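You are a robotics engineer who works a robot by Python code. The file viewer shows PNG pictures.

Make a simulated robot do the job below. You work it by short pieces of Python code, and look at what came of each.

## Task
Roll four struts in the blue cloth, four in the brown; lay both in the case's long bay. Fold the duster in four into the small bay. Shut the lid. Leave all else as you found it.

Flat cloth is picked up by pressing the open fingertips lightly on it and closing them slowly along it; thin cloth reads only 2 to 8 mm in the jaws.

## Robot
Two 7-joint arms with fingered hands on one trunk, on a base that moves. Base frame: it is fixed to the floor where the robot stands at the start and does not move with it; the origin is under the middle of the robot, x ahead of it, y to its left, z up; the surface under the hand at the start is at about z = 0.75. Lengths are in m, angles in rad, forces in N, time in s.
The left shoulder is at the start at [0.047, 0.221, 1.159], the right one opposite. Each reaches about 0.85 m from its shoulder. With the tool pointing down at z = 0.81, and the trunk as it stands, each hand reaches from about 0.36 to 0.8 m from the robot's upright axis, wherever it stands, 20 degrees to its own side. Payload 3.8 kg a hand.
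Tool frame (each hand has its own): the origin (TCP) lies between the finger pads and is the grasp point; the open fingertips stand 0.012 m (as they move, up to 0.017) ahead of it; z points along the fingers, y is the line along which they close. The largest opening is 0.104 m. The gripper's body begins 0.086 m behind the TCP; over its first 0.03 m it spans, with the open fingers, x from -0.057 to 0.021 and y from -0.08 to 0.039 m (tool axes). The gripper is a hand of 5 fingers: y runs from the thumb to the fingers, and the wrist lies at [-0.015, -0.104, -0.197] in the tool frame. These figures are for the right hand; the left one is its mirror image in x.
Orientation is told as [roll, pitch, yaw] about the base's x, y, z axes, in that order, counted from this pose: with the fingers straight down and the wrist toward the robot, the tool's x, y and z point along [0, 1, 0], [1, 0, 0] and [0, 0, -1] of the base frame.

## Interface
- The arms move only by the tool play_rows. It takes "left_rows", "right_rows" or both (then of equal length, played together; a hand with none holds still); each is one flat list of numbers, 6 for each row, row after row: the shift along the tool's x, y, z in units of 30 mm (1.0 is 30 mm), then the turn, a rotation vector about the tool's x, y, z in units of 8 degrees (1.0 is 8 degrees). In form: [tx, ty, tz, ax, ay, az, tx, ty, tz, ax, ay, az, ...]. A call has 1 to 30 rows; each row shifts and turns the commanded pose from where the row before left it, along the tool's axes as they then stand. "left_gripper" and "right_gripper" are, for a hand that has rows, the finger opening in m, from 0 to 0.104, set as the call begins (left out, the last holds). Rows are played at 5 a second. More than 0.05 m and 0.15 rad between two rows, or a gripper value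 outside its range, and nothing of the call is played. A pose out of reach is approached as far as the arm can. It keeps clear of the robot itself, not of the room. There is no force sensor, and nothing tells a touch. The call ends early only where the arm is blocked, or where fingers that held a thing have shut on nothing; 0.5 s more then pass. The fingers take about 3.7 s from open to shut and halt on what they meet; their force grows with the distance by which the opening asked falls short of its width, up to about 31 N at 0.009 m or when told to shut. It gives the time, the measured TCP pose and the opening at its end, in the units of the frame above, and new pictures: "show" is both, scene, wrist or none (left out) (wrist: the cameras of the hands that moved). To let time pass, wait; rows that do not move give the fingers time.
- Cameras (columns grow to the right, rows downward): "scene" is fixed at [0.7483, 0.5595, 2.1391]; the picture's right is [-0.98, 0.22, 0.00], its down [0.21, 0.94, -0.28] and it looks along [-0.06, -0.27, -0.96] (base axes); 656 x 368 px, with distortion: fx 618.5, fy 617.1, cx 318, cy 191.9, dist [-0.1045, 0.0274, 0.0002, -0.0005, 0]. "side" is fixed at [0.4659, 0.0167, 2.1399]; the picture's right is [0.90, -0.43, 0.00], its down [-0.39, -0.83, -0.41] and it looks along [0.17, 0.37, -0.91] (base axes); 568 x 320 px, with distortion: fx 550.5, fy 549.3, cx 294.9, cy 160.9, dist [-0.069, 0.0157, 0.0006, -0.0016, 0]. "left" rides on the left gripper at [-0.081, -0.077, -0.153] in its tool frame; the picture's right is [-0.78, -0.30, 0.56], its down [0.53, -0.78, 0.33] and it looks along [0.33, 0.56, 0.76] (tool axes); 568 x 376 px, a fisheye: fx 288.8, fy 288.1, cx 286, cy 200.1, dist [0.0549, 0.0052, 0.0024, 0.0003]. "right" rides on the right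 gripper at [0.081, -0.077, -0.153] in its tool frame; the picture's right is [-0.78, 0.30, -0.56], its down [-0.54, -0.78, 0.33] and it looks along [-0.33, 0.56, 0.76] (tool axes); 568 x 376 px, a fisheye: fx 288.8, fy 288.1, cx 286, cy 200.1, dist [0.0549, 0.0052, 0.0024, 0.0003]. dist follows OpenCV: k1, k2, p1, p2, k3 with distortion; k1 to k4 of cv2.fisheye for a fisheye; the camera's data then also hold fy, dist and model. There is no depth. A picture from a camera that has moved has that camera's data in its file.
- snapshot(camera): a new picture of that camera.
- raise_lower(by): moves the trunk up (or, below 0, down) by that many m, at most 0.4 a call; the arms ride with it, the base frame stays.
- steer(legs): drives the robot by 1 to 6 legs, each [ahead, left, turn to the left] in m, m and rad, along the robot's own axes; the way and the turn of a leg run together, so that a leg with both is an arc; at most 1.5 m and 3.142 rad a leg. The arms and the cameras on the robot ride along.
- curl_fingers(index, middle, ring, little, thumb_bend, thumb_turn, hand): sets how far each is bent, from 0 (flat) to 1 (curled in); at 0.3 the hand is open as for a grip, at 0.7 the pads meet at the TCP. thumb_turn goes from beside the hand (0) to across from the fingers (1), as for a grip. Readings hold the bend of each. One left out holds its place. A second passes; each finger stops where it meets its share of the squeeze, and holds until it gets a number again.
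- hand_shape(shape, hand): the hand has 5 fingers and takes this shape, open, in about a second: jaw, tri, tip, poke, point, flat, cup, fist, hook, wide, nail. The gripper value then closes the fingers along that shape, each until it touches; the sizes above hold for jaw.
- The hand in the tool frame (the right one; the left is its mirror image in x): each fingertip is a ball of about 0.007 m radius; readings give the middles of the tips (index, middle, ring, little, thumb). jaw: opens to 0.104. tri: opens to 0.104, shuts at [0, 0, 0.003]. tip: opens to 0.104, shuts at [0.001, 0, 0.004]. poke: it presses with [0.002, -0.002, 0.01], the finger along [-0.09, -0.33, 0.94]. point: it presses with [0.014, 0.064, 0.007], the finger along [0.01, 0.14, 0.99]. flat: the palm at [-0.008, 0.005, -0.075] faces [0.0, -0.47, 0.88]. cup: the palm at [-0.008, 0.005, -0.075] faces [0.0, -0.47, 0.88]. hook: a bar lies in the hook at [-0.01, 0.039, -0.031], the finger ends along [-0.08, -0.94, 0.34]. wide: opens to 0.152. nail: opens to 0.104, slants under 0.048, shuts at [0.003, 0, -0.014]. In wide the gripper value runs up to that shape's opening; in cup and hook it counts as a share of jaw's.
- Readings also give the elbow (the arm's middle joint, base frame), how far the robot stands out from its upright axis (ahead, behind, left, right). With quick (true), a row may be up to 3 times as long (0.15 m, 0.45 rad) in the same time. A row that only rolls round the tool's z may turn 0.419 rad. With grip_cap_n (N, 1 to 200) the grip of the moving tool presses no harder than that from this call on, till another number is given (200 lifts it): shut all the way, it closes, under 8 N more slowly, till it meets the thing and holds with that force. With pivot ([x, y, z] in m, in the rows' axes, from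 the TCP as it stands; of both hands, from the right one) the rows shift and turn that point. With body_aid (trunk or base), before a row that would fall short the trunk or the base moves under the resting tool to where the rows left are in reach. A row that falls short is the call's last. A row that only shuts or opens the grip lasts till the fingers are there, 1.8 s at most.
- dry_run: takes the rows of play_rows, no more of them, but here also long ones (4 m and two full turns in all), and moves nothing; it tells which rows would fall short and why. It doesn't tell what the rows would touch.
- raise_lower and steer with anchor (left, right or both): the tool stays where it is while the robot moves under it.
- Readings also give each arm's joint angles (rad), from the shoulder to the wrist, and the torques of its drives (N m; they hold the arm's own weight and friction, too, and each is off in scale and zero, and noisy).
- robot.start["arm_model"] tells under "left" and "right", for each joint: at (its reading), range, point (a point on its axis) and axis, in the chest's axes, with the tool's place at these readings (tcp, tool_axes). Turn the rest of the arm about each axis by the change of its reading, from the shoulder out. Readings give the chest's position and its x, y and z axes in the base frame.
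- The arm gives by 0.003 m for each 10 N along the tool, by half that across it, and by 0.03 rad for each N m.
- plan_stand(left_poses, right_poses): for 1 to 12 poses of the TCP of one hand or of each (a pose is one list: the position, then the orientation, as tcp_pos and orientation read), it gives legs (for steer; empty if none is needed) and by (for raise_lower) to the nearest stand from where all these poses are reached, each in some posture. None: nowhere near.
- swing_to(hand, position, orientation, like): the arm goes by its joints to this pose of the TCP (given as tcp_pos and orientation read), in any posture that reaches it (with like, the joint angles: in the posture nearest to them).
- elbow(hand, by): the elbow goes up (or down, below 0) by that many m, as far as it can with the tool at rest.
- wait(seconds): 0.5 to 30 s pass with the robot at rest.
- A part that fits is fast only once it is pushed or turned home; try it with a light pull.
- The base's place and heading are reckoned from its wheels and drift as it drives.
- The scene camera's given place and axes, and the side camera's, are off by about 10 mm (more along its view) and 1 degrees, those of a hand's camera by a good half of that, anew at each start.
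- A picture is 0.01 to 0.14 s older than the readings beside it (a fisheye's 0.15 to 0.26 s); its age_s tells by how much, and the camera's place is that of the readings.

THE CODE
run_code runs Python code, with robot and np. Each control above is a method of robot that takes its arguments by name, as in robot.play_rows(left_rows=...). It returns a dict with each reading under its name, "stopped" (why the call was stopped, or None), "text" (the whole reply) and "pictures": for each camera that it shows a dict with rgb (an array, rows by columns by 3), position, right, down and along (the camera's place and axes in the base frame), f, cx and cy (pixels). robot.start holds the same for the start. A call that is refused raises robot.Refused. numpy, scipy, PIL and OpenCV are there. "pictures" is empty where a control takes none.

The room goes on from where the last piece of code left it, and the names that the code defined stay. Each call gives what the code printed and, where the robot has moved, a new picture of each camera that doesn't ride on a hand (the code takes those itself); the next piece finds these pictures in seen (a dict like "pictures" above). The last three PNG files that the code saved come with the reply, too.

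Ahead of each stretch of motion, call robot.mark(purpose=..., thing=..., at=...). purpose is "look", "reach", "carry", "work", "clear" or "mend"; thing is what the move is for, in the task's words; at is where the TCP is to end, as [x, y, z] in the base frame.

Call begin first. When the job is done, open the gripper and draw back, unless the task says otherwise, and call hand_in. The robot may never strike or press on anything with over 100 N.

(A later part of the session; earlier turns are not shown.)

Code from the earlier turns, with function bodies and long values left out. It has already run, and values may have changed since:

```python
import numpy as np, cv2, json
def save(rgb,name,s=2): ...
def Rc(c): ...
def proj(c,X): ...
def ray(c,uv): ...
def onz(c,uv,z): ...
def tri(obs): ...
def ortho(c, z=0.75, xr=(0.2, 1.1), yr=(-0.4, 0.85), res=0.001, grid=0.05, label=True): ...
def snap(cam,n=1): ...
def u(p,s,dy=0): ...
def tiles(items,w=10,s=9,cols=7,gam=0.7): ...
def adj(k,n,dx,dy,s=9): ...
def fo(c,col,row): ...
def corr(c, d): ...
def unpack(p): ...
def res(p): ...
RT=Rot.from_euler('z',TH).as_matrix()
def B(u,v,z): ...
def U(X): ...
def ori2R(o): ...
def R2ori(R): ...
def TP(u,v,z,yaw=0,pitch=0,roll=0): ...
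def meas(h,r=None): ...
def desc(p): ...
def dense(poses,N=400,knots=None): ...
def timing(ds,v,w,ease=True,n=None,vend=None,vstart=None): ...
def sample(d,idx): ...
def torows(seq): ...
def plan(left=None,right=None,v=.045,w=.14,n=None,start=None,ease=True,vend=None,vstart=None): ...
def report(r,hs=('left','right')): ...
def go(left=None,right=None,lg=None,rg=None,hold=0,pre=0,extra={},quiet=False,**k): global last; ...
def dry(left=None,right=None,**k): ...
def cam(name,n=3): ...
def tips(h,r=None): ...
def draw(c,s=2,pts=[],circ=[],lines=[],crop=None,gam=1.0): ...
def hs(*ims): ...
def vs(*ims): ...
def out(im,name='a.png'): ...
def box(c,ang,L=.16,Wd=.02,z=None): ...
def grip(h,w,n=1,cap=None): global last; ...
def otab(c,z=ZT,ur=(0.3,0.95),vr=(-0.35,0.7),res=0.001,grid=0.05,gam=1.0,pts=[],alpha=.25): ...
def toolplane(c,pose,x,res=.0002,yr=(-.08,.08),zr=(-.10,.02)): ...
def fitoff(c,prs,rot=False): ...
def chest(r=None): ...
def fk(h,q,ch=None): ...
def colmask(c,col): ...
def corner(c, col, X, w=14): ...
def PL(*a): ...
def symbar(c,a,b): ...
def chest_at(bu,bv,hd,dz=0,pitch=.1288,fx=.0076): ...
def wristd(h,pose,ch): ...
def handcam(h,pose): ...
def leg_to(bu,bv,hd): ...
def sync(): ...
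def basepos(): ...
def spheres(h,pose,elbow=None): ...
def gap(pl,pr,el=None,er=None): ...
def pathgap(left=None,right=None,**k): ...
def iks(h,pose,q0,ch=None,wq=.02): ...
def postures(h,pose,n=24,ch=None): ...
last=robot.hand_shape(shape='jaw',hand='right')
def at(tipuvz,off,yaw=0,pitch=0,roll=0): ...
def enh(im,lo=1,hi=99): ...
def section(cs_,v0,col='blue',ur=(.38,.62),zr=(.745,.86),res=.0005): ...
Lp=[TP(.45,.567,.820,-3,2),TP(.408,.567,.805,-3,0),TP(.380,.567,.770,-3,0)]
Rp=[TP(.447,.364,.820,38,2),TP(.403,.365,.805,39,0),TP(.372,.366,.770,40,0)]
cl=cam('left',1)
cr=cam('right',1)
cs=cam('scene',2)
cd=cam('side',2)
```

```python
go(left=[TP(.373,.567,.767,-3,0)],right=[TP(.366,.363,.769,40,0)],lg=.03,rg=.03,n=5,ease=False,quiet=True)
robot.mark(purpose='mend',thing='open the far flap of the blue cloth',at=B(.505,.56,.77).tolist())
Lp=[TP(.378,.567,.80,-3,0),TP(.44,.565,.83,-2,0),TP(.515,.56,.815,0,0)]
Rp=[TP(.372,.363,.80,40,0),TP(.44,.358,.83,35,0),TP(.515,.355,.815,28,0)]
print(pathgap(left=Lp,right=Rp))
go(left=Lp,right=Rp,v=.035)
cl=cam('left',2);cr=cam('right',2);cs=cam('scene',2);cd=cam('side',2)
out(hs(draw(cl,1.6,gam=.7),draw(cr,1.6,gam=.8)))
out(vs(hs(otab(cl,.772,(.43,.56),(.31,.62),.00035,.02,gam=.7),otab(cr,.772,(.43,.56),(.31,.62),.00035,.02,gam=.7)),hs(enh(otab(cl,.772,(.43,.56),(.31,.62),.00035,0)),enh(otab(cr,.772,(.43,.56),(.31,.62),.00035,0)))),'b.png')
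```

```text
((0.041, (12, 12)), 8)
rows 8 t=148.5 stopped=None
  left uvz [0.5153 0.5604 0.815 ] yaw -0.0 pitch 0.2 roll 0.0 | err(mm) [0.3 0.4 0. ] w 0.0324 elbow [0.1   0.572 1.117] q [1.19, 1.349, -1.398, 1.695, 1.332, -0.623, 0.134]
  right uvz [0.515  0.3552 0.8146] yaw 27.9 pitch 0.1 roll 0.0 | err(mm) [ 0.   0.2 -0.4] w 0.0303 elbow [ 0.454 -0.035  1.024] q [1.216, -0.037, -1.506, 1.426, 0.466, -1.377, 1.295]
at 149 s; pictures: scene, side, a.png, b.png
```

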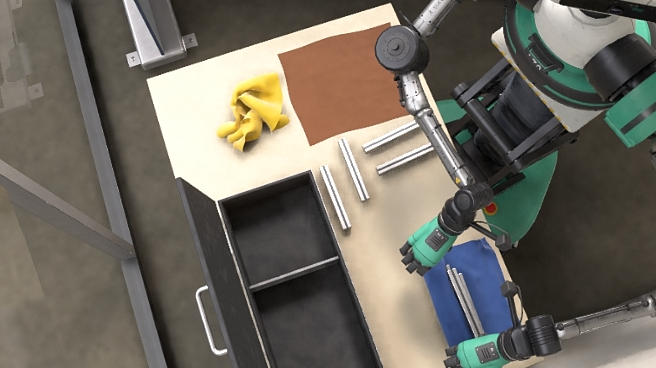

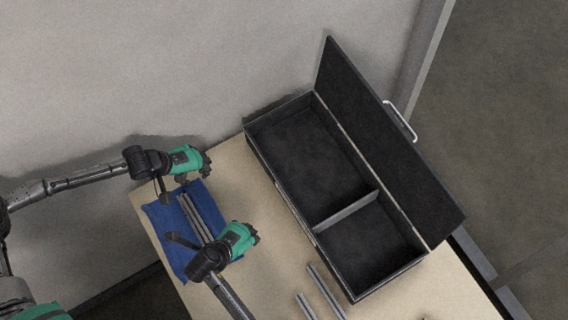

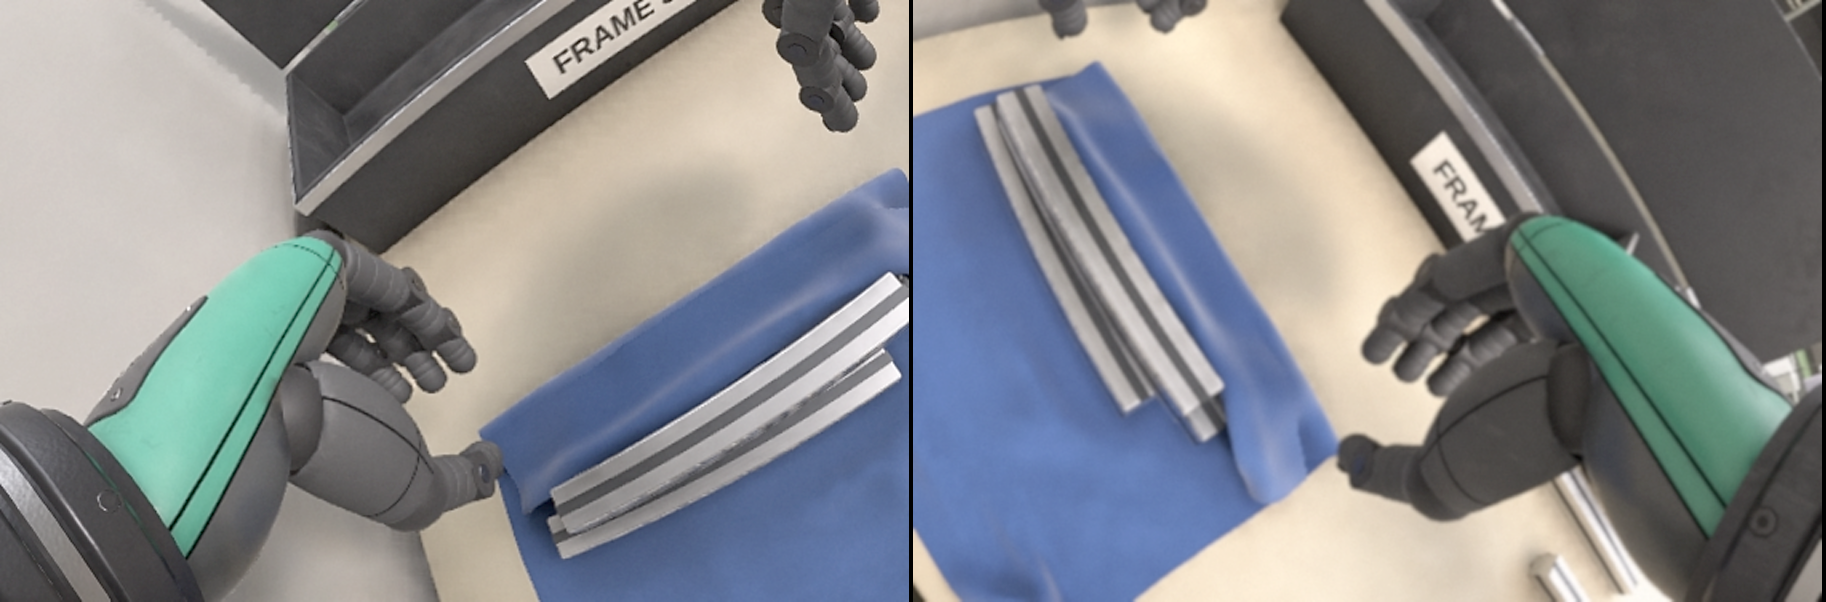

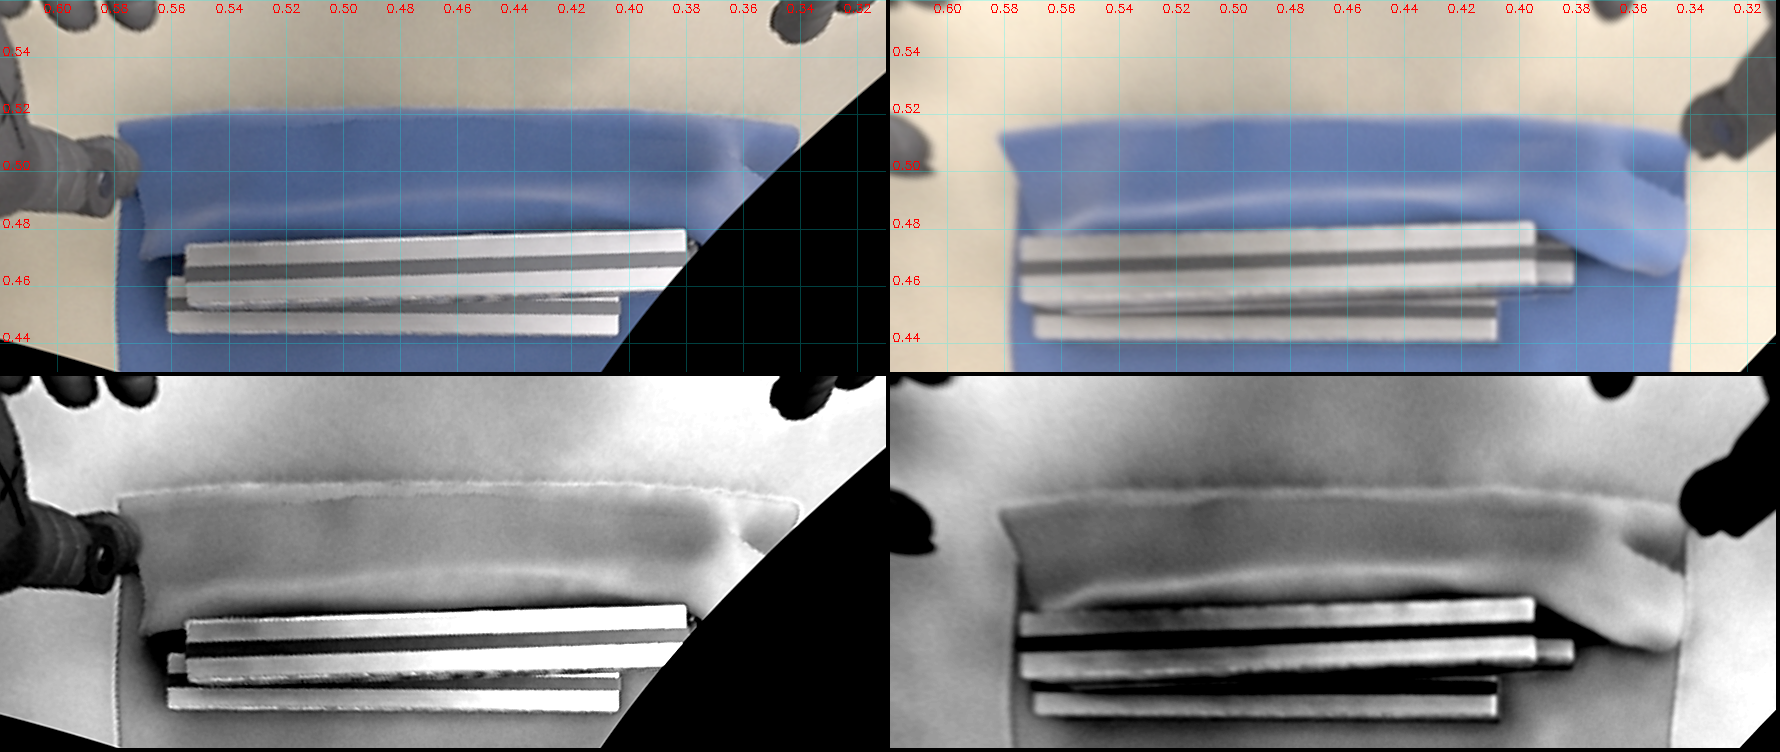

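```python
Lp=[TP(.475,.570,.795,-4,0),TP(.469,.5715,.7605,-4,0)]
Rp=[TP(.475,.355,.795,12,0),TP(.467,.354,.7610,10,0)]
a_=np.radians(-4);b_=np.radians(10)
L2=[TP(.469+.039*np.cos(a_),.5715+.039*np.sin(a_),.7600,-4,0)]; R2=[TP(.467+.039*np.cos(b_),.354+.039*np.sin(b_),.7605,10,0)]
print(pathgap(left=Lp+L2,right=Rp+R2)); r=dry(left=Lp+L2,right=Rp+R2)
```

```text
((0.015, (12, 12)), 6)
6 rows: every row is in reach
left fingertips at the last pose, as now bent (base frame): [[0.466, 0.616, 0.756], [0.465, 0.633, 0.756], [0.466, 0.649, 0.76], [0.467, 0.664, 0.773], [0.421, 0.62, 0.757]]
right fingertips at the last pose, as now bent (base frame): [[0.483, 0.425, 0.757], [0.488, 0.409, 0.757], [0.492, 0.394, 0.761], [0.499, 0.379, 0.773], [0.441, 0.407, 0.758]]
at 149 s; pictures: scene, side
```

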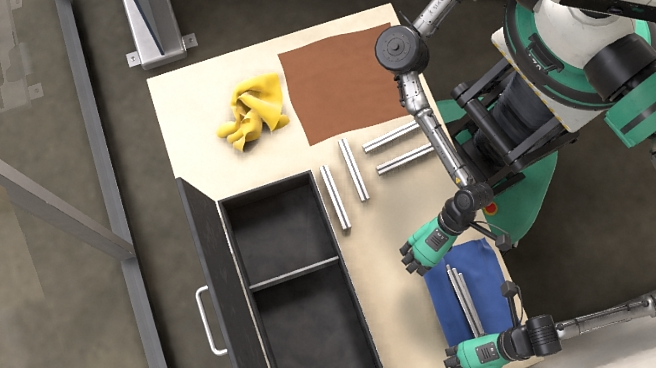

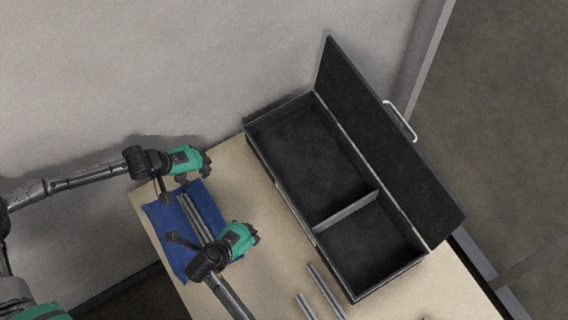

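```python
Lp=[TP(.475,.572,.795,-4,0),TP(.469,.573,.7605,-4,0)]
L2=[TP(.469+.039*np.cos(a_),.573+.039*np.sin(a_),.7600,-4,0)]
go(left=Lp,right=Rp,lg=.022,rg=.022,v=.016)
print(last['left_joint torques'],last['right_joint torques'])
go(left=L2,right=R2,lg=.100,rg=.100,n=14,ease=False)
print(U(tips('left')),U(tips('right')))
cl=cam('left',1);cr=cam('right',1);cs=cam('scene',1);cd=cam('side',1)
out(hs(draw(cl,1.4,gam=.7),draw(cr,1.4,gam=.8)))
out(hs(otab(cs,.76,(.33,.65),(.30,.64),.0006,.02,gam=.7),otab(cd,.76,(.33,.65),(.30,.64),.0006,.02,gam=.6)),'b.png')
```

```text
rows 6 t=150.2 stopped=None
  left uvz [0.4686 0.5736 0.7609] yaw -3.9 pitch 0.1 roll 0.1 | err(mm) [-0.4  0.6  0.4] w 0.0228 elbow [0.078 0.571 1.116] q [1.063, 1.412, -1.443, 1.672, 1.48, -0.44, -0.105]
  right uvz [0.4669 0.3542 0.7626] yaw 10.1 pitch -0.1 roll 0.3 | err(mm) [-0.1  0.2  1.6] w 0.0216 elbow [ 0.414 -0.004  0.992] q [1.072, -0.18, -1.573, 1.316, 0.297, -1.555, 1.634]
[8.2, 6.8, 6.55, 1.38, -0.13, 0.6, 0.04] [9.98, -5.18, 4.71, 3.94, -0.53, 0.05, 0.32]
rows 14 t=153.6 stopped=None
  left uvz [0.5088 0.5709 0.7601] yaw -3.9 pitch 0.2 roll 0.1 | err(mm) [0.8 0.7 0.1] w 0.0969 elbow [0.109 0.569 1.099] q [1.091, 1.292, -1.415, 1.56, 1.463, -0.499, -0.098]
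  right uvz [0.5058 0.3605 0.7612] yaw 10.1 pitch 0.0 roll 0.1 | err(mm) [ 0.4 -0.3  0.7] w 0.0963 elbow [0.419 0.001 1.002] q [1.112, -0.19, -1.55, 1.201, 0.335, -1.468, 1.574]
[[0.5662 0.5611 0.7567]
 [0.5658 0.5778 0.7562]
 [0.5678 0.5948 0.7596]
 [0.5675 0.6103 0.7788]
 [0.4511 0.5753 0.7584]] [[0.5614 0.3764 0.7579]
 [0.5652 0.36   0.7581]
 [0.5666 0.3439 0.7595]
 [0.5678 0.3276 0.7802]
 [0.4486 0.3506 0.7594]]
at 154 s; pictures: scene, side, a.png, b.png
```

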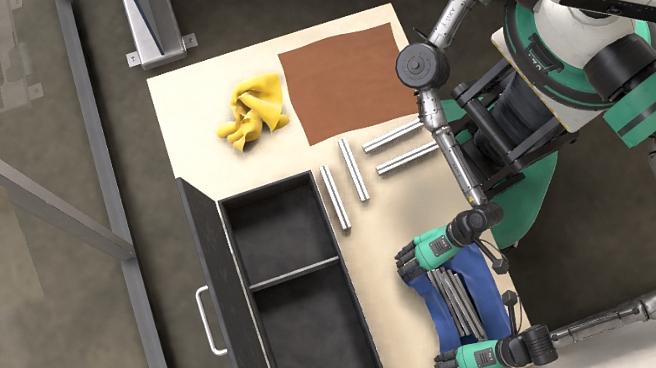

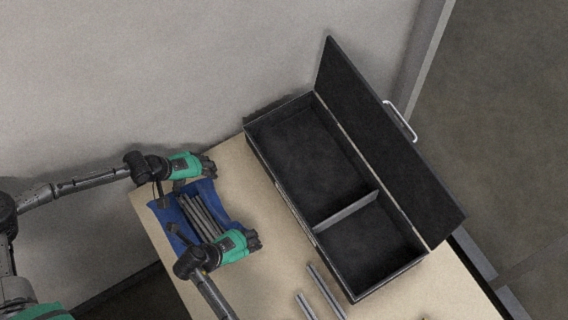

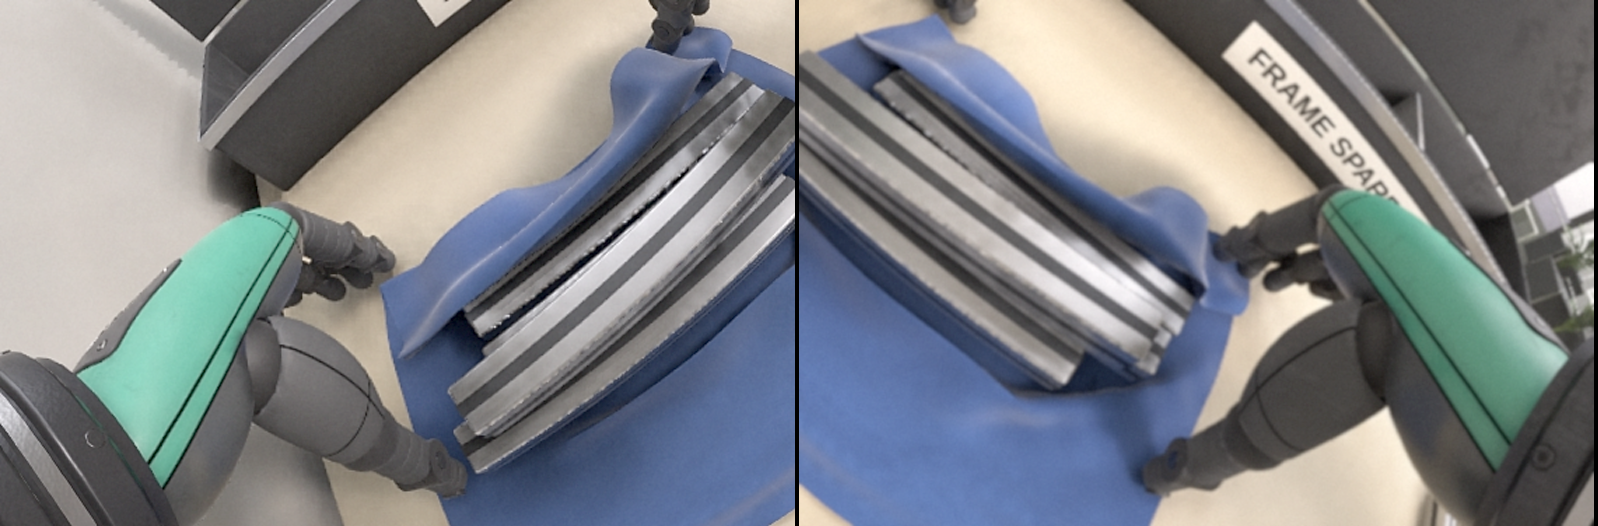

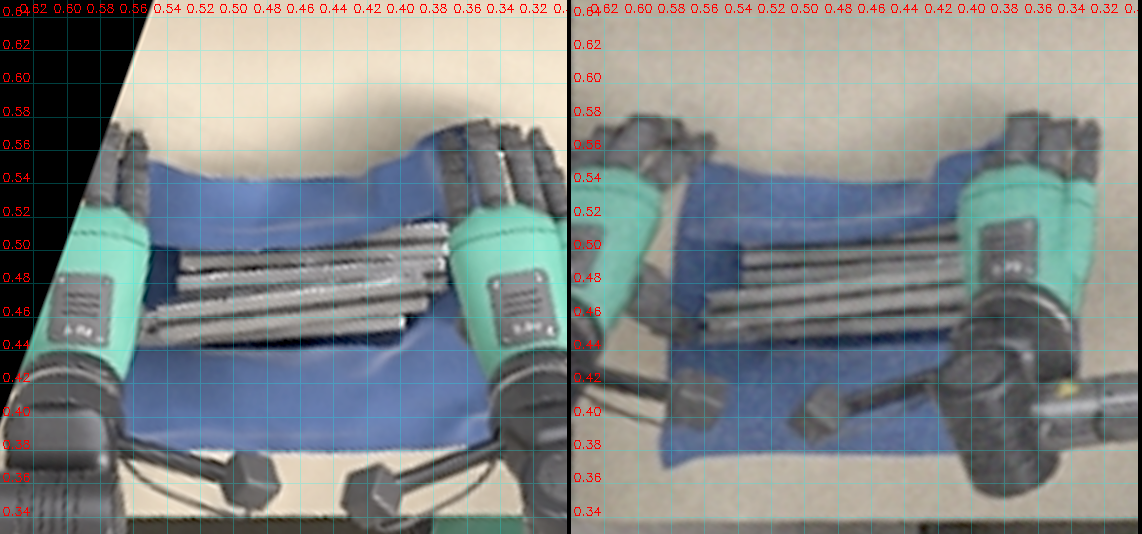

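```python
robot.mark(purpose='mend',thing='lift the four struts off the blue cloth to lay it flat again',at=B(.478,.46,.77).tolist())
Lp=[TP(.508,.57,.80,-3,0),TP(.495,.52,.835,0,0),TP(.48,.457,.822,0,0)]
Rp=[TP(.505,.357,.80,12,0),TP(.53,.29,.84,30,0),TP(.57,.22,.88,45,0)]
print(pathgap(left=Lp,right=Rp))
go(left=Lp,right=Rp,lg=.08,v=.035)
cl=cam('left',1);cs=cam('scene',1)
out(draw(cl,2,gam=.7))
out(hs(otab(cl,.771,(.40,.58),(.33,.60),.00035,.02,gam=.7,pts=U(tips('left'))),otab(cs,.774,(.40,.58),(.33,.60),.00035,.02,gam=.7)),'b.png')
```

```text
((0.016, (12, 12)), 0)
rows 9 t=156.0 stopped=None
  left uvz [0.4803 0.4578 0.8221] yaw -0.1 pitch 0.0 roll -0.1 | err(mm) [0.3 0.8 0.1] w 0.0822 elbow [0.078 0.572 1.122] q [1.098, 1.419, -1.361, 2.077, 0.923, -0.71, 0.627]
  right uvz [0.5701 0.2196 0.8808] yaw 45.0 pitch -0.2 roll 0.3 | err(mm) [ 0.1 -0.4  0.8] w 0.096 elbow [ 0.487 -0.194  1.056] q [1.288, 0.529, -1.372, 1.901, 0.747, -1.222, 0.876]
at 156 s; pictures: scene, side, a.png, b.png
```

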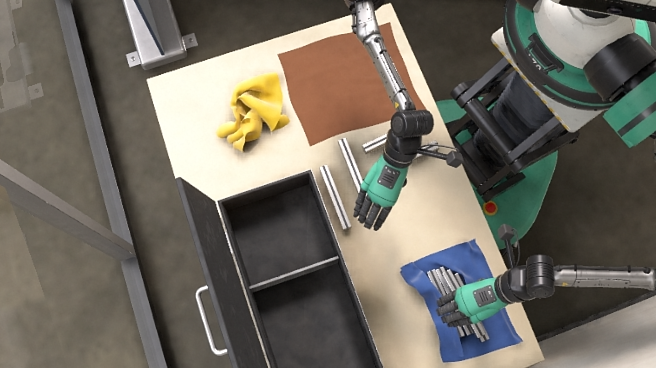

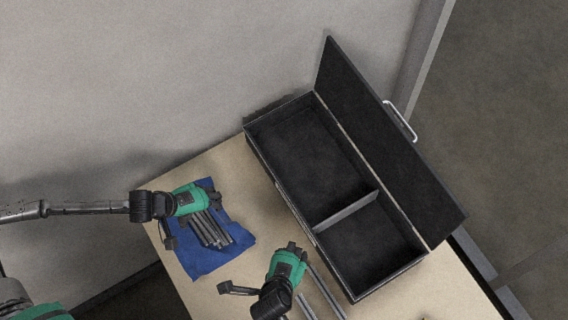

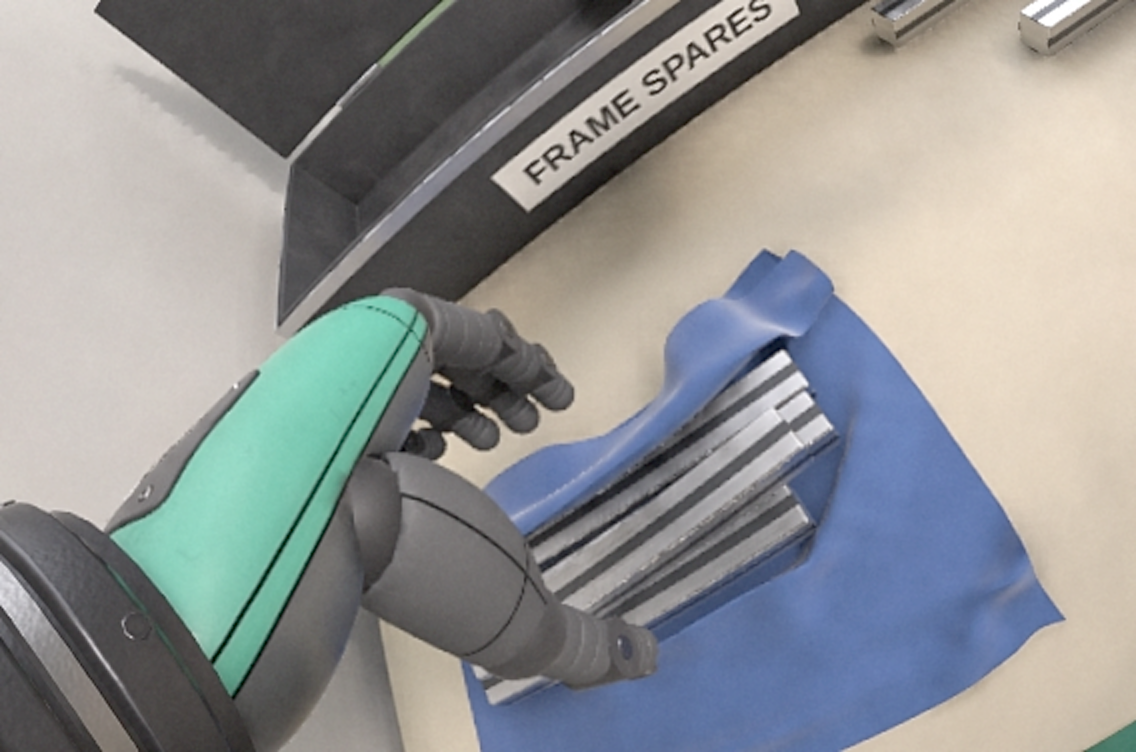

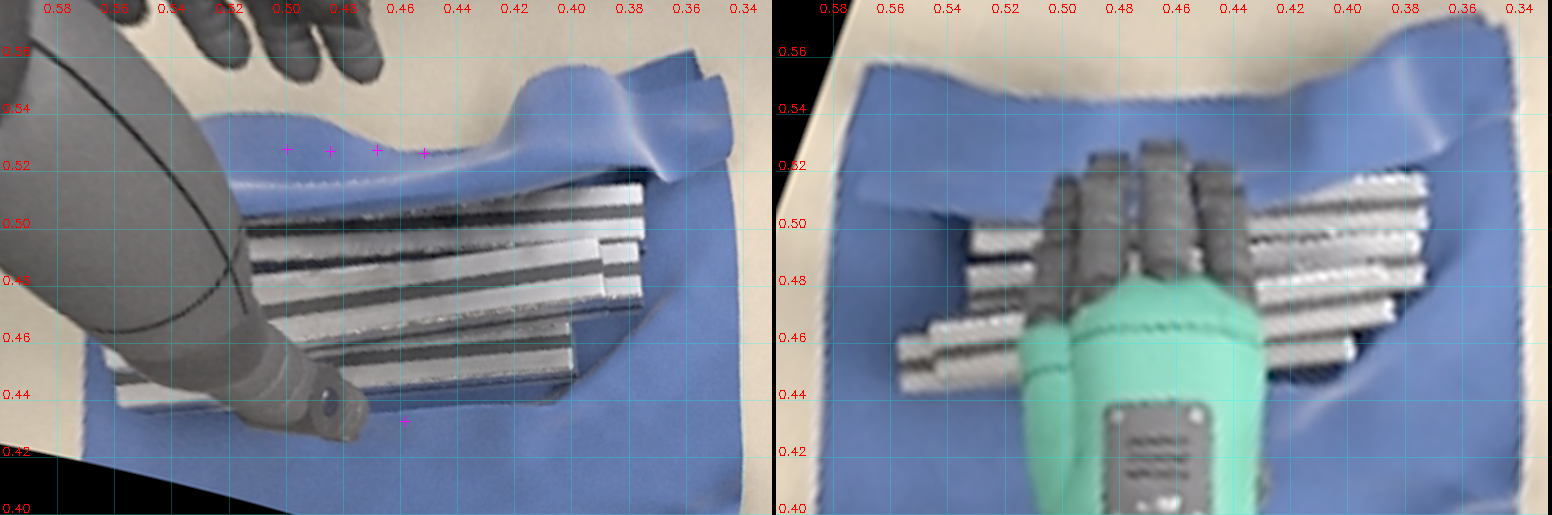

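```python
go(left=[TP(.476,.458,.768,1,0)],v=.018,quiet=True)
grip('left',0.0,cap=25)
go(left=[TP(.474,.458,.795,1,0)],v=.010)
print(last['left_fingertips'])
cl=cam('left',1);cr=cam('right',1)
out(hs(draw(cl,1.7,gam=.7),draw(cr,2.5,crop=(0,0,280,250),gam=.8)))
```

```text
t=162.4 stopped=None
  left uvz [0.4759 0.4581 0.7686] yaw 0.9 pitch 0.4 roll -0.1 | err(mm) [-0.1  0.1  0.6] w 0.0519 elbow [0.092 0.57  1.107] q [1.066, 1.358, -1.47, 1.995, 0.763, -0.618, 0.745]
  tips [[-0.0058, 0.0208, 0.0052], [0.0115, 0.0186, 0.0045], [0.028, 0.0161, 0.0011], [0.0435, 0.0148, -0.0118], [-0.004, -0.0499, 0.003]] bend [0.59, 0.6, 0.63, 0.65, 0.42, 0.97]
rows 3 t=163.4 stopped=None
  left uvz [0.4742 0.4587 0.794 ] yaw 0.8 pitch 0.3 roll -0.2 | err(mm) [ 0.2  0.7 -1. ] w 0.0516 elbow [0.082 0.571 1.117] q [1.096, 1.401, -1.442, 2.049, 0.833, -0.658, 0.702]
[[-0.0058, 0.0208, 0.0052], [0.0111, 0.0192, 0.0056], [0.028, 0.0161, 0.0011], [0.0435, 0.0148, -0.0118], [-0.004, -0.0499, 0.003]]
at 164 s; pictures: scene, side, a.png
```

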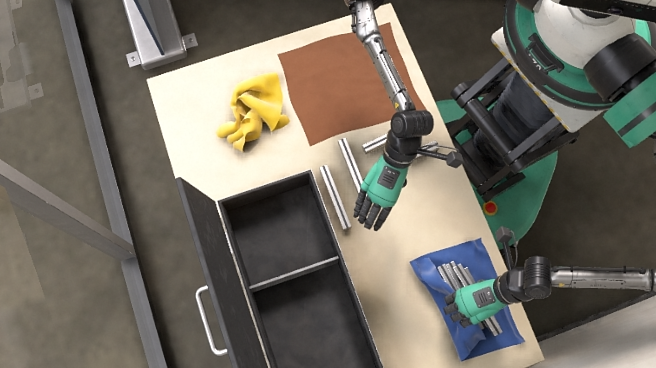

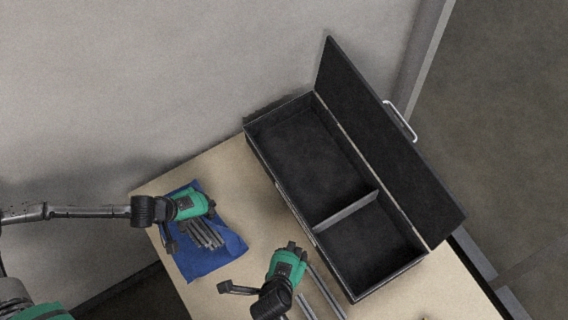

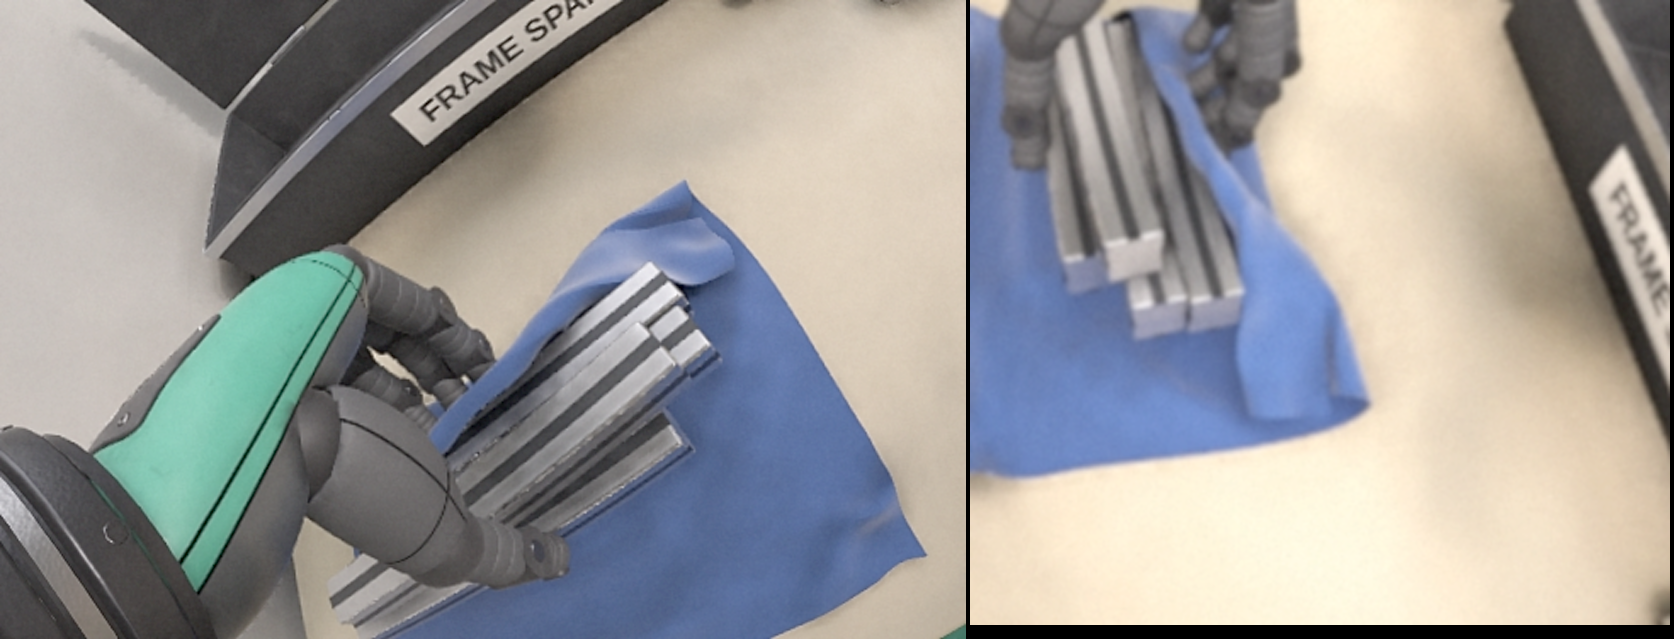

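```python
import inspect
cS=cam('scene',3); cD=cam('side',3); cL=cam('left',2); cR=cam('right',2)
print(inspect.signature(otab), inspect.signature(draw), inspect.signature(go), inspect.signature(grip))
a=otab(cS,0.752,(0.33,0.72),(0.0,0.66),0.001,0.05)
b=otab(cD,0.752,(0.33,0.72),(0.0,0.66),0.001,0.05)
out(vs([a,b]) if True else a,'a.png')
out(hs([draw(cL,1.5),draw(cR,1.5)]),'b.png')
report(last)
```

```text
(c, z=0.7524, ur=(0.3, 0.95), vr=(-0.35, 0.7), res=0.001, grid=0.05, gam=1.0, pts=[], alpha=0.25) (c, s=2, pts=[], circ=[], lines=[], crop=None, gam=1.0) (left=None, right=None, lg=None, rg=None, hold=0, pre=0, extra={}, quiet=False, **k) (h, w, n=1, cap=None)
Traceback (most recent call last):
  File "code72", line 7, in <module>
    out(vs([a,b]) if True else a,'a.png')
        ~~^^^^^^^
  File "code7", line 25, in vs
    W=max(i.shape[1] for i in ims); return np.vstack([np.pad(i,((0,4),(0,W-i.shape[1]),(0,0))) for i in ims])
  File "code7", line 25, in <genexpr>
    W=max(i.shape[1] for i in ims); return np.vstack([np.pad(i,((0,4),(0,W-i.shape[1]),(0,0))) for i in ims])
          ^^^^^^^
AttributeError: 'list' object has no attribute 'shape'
at 166 s; pictures: none, as the robot has not moved
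```

```python
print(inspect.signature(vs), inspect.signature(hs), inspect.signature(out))
out(hs(a,b),'a.png')
out(hs(draw(cL,1.5),draw(cR,1.5)),'b.png')
out(vs(draw(cS,2),draw(cD,2)),'c.png')
report(last)
```

```text
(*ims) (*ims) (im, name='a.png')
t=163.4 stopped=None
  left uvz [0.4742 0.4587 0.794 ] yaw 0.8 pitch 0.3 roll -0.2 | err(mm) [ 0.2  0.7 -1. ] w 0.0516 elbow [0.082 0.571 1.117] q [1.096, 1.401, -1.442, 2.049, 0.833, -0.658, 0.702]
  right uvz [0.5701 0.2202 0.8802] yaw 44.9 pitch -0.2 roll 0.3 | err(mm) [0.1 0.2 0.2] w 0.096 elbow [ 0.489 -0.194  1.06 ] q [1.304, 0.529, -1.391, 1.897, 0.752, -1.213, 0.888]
at 166 s; pictures: a.png, b.png, c.png
```

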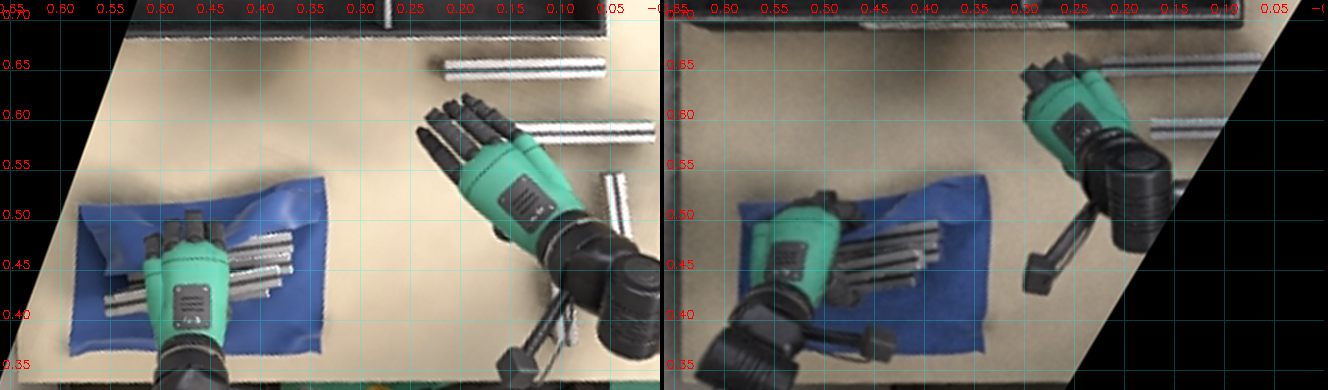

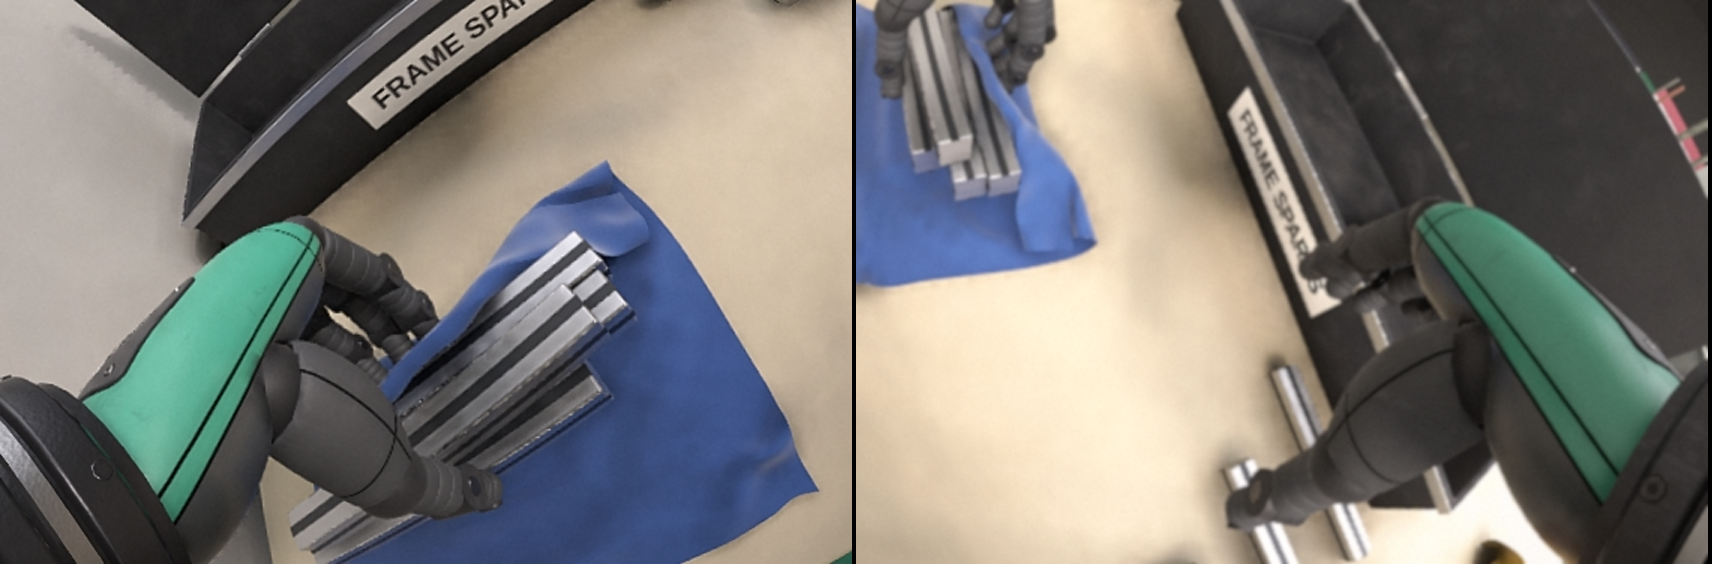

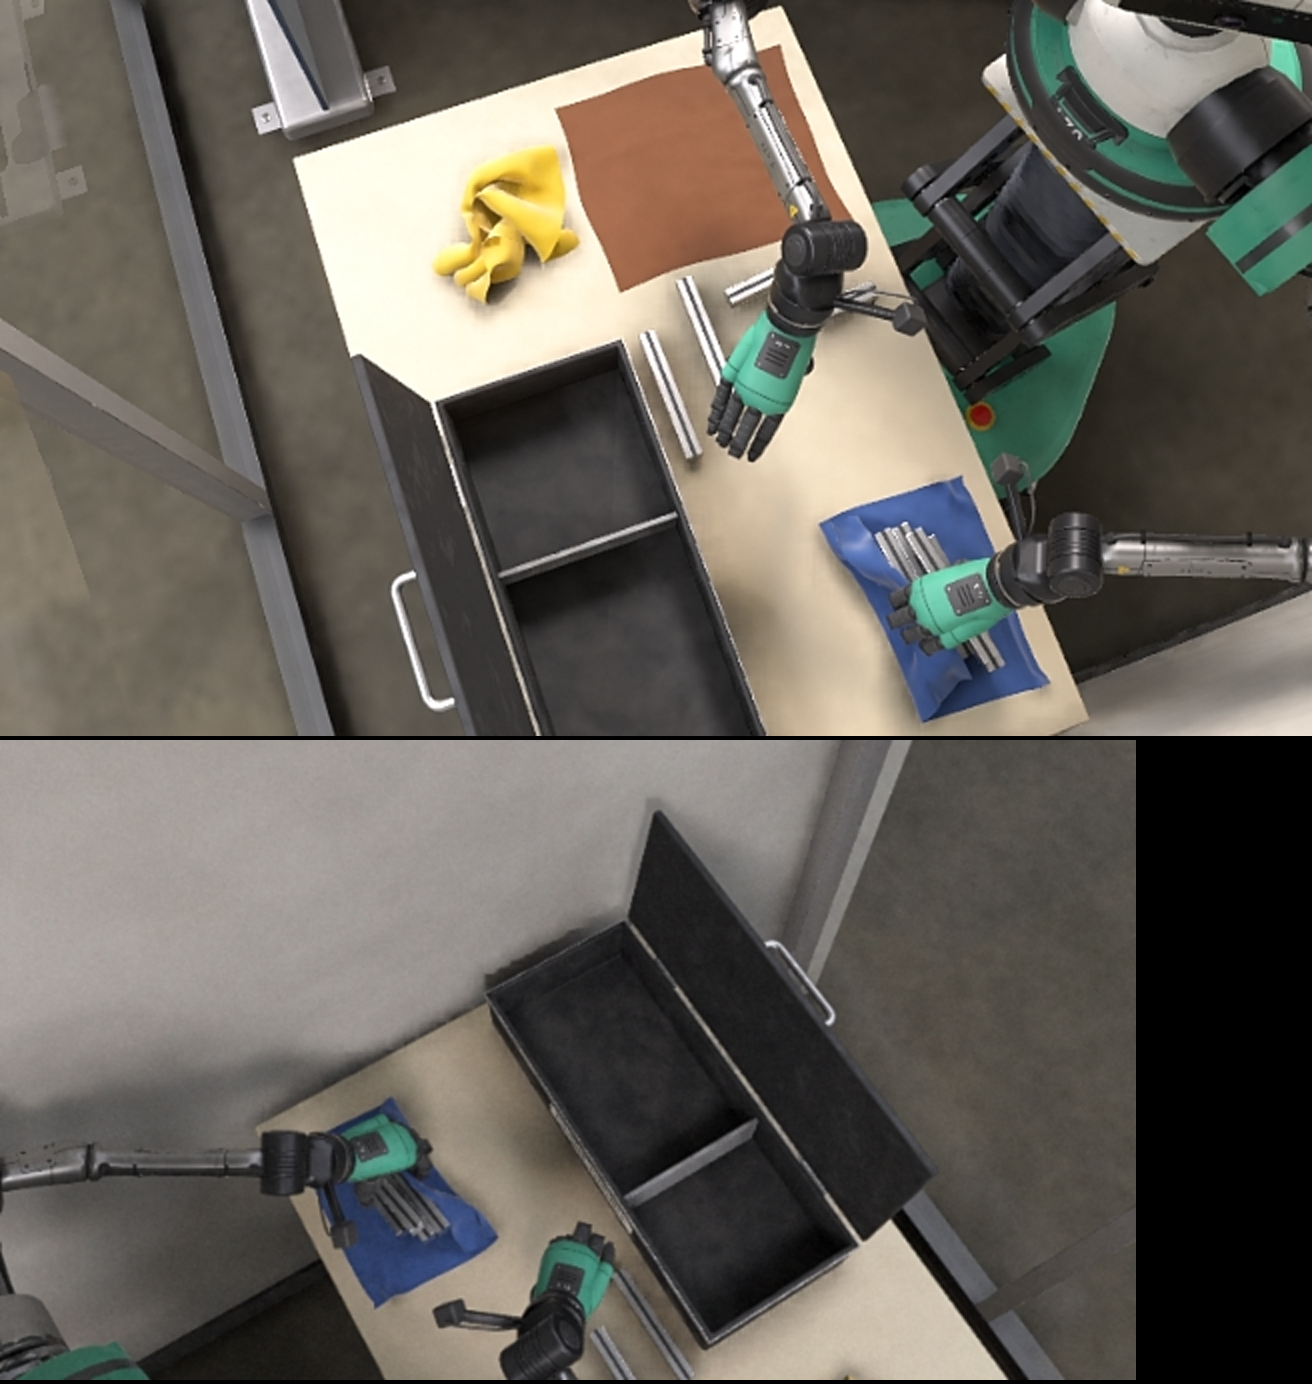

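```python
cL=cam('left',4); cR=cam('right',4); cS=cam('scene',6); cD=cam('side',6)
out(hs(draw(cL,4,crop=(230,90,470,330),gam=0.8),draw(cR,4,crop=(0,0,200,220),gam=0.8)),'a.png')
out(hs(draw(cS,6,crop=(395,225,545,368),gam=0.75),draw(cD,7,crop=(140,165,260,295),gam=0.6)),'b.png')
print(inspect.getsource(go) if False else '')
print(tips('left'))
```

```text
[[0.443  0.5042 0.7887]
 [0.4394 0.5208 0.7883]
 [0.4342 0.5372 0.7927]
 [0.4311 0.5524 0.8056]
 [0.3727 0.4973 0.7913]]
at 169 s; pictures: a.png, b.png
```

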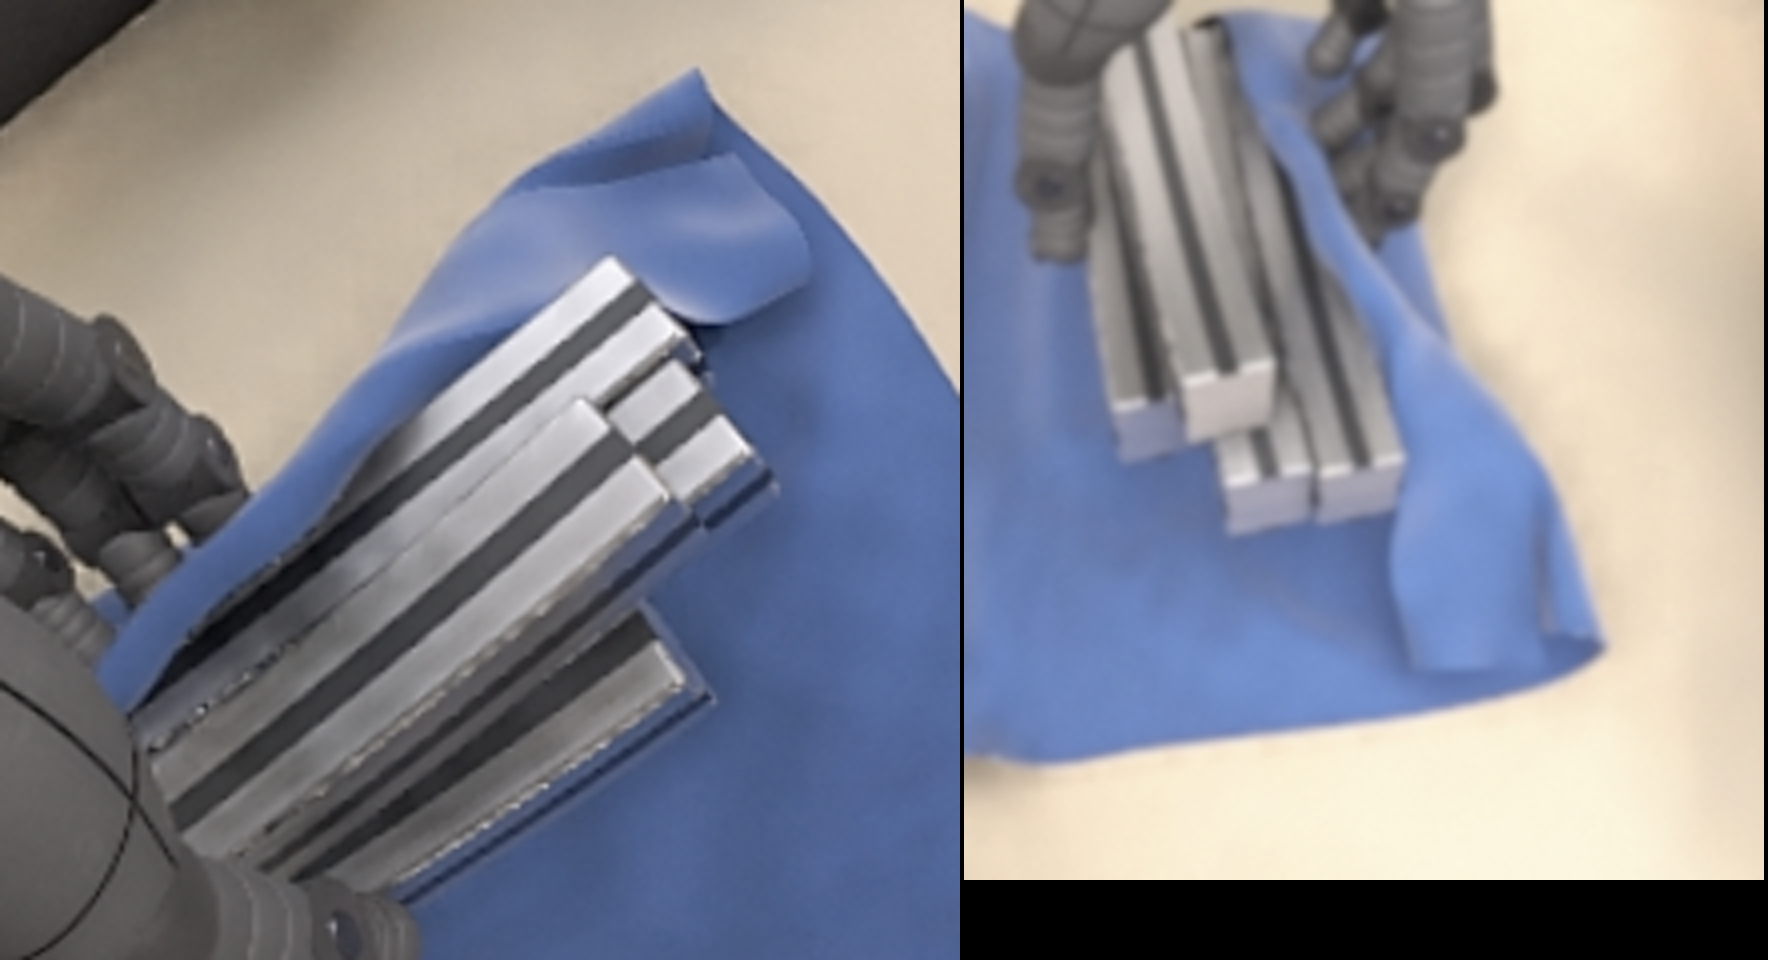

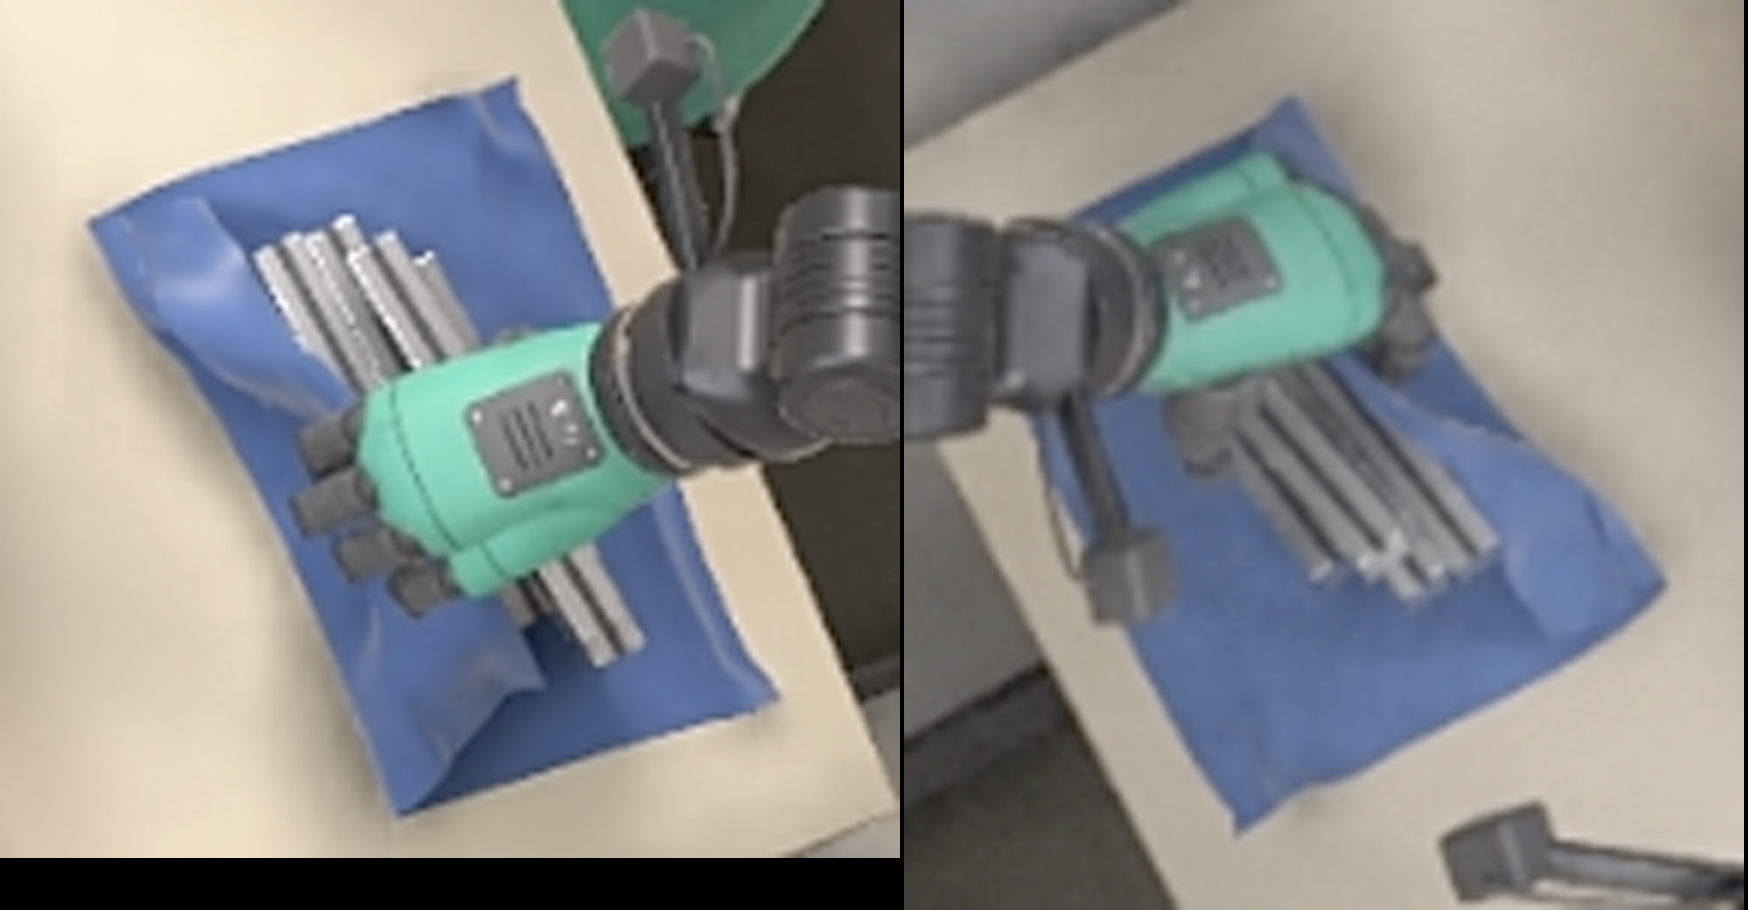

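```python
robot.mark(purpose='mend',thing='struts on the blue cloth',at=list(B(0.462,0.459,0.768)))
go(left=[TP(0.467,0.459,0.779,-2),TP(0.461,0.459,0.7685,-5)],v=0.012)
# open, fingers wiping the flap away from the strut
go(left=[TP(0.463,0.459,0.7655,-5,3),TP(0.469,0.459,0.7635,-5,4)],lg=0.1,n=7)
cL=cam('left',3); cR=cam('right',3); cS=cam('scene',4); cD=cam('side',4)
out(hs(draw(cL,4,crop=(230,90,470,330),gam=0.8),draw(cR,4,crop=(0,0,200,220),gam=0.8)),'a.png')
out(hs(draw(cS,6,crop=(395,225,545,368),gam=0.75),draw(cD,7,crop=(140,165,260,295),gam=0.6)),'b.png')
print([U(t).round(4) for t in tips('left')])
```

```text
rows 3 t=170.0 stopped=None
  left uvz [0.4608 0.4596 0.7692] yaw -5.2 pitch -0.2 roll 0.0 | err(mm) [-0.2  0.6  0.7] w 0.0516 elbow [0.077 0.571 1.115] q [1.054, 1.412, -1.477, 2.012, 0.86, -0.534, 0.564]
rows 7 t=171.7 stopped=None
  left uvz [0.4689 0.4593 0.7643] yaw -5.2 pitch 4.0 roll -0.2 | err(mm) [-0.1  0.3  0.8] w 0.0945 elbow [0.094 0.57  1.107] q [1.086, 1.347, -1.47, 1.953, 0.969, -0.627, 0.478]
[array([0.5249, 0.4477, 0.7571]), array([0.5264, 0.4644, 0.7566]), array([0.5281, 0.4811, 0.7598]), array([0.53  , 0.4971, 0.7784]), array([0.4114, 0.4648, 0.7662])]
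at 172 s; pictures: scene, side, a.png, b.png
```

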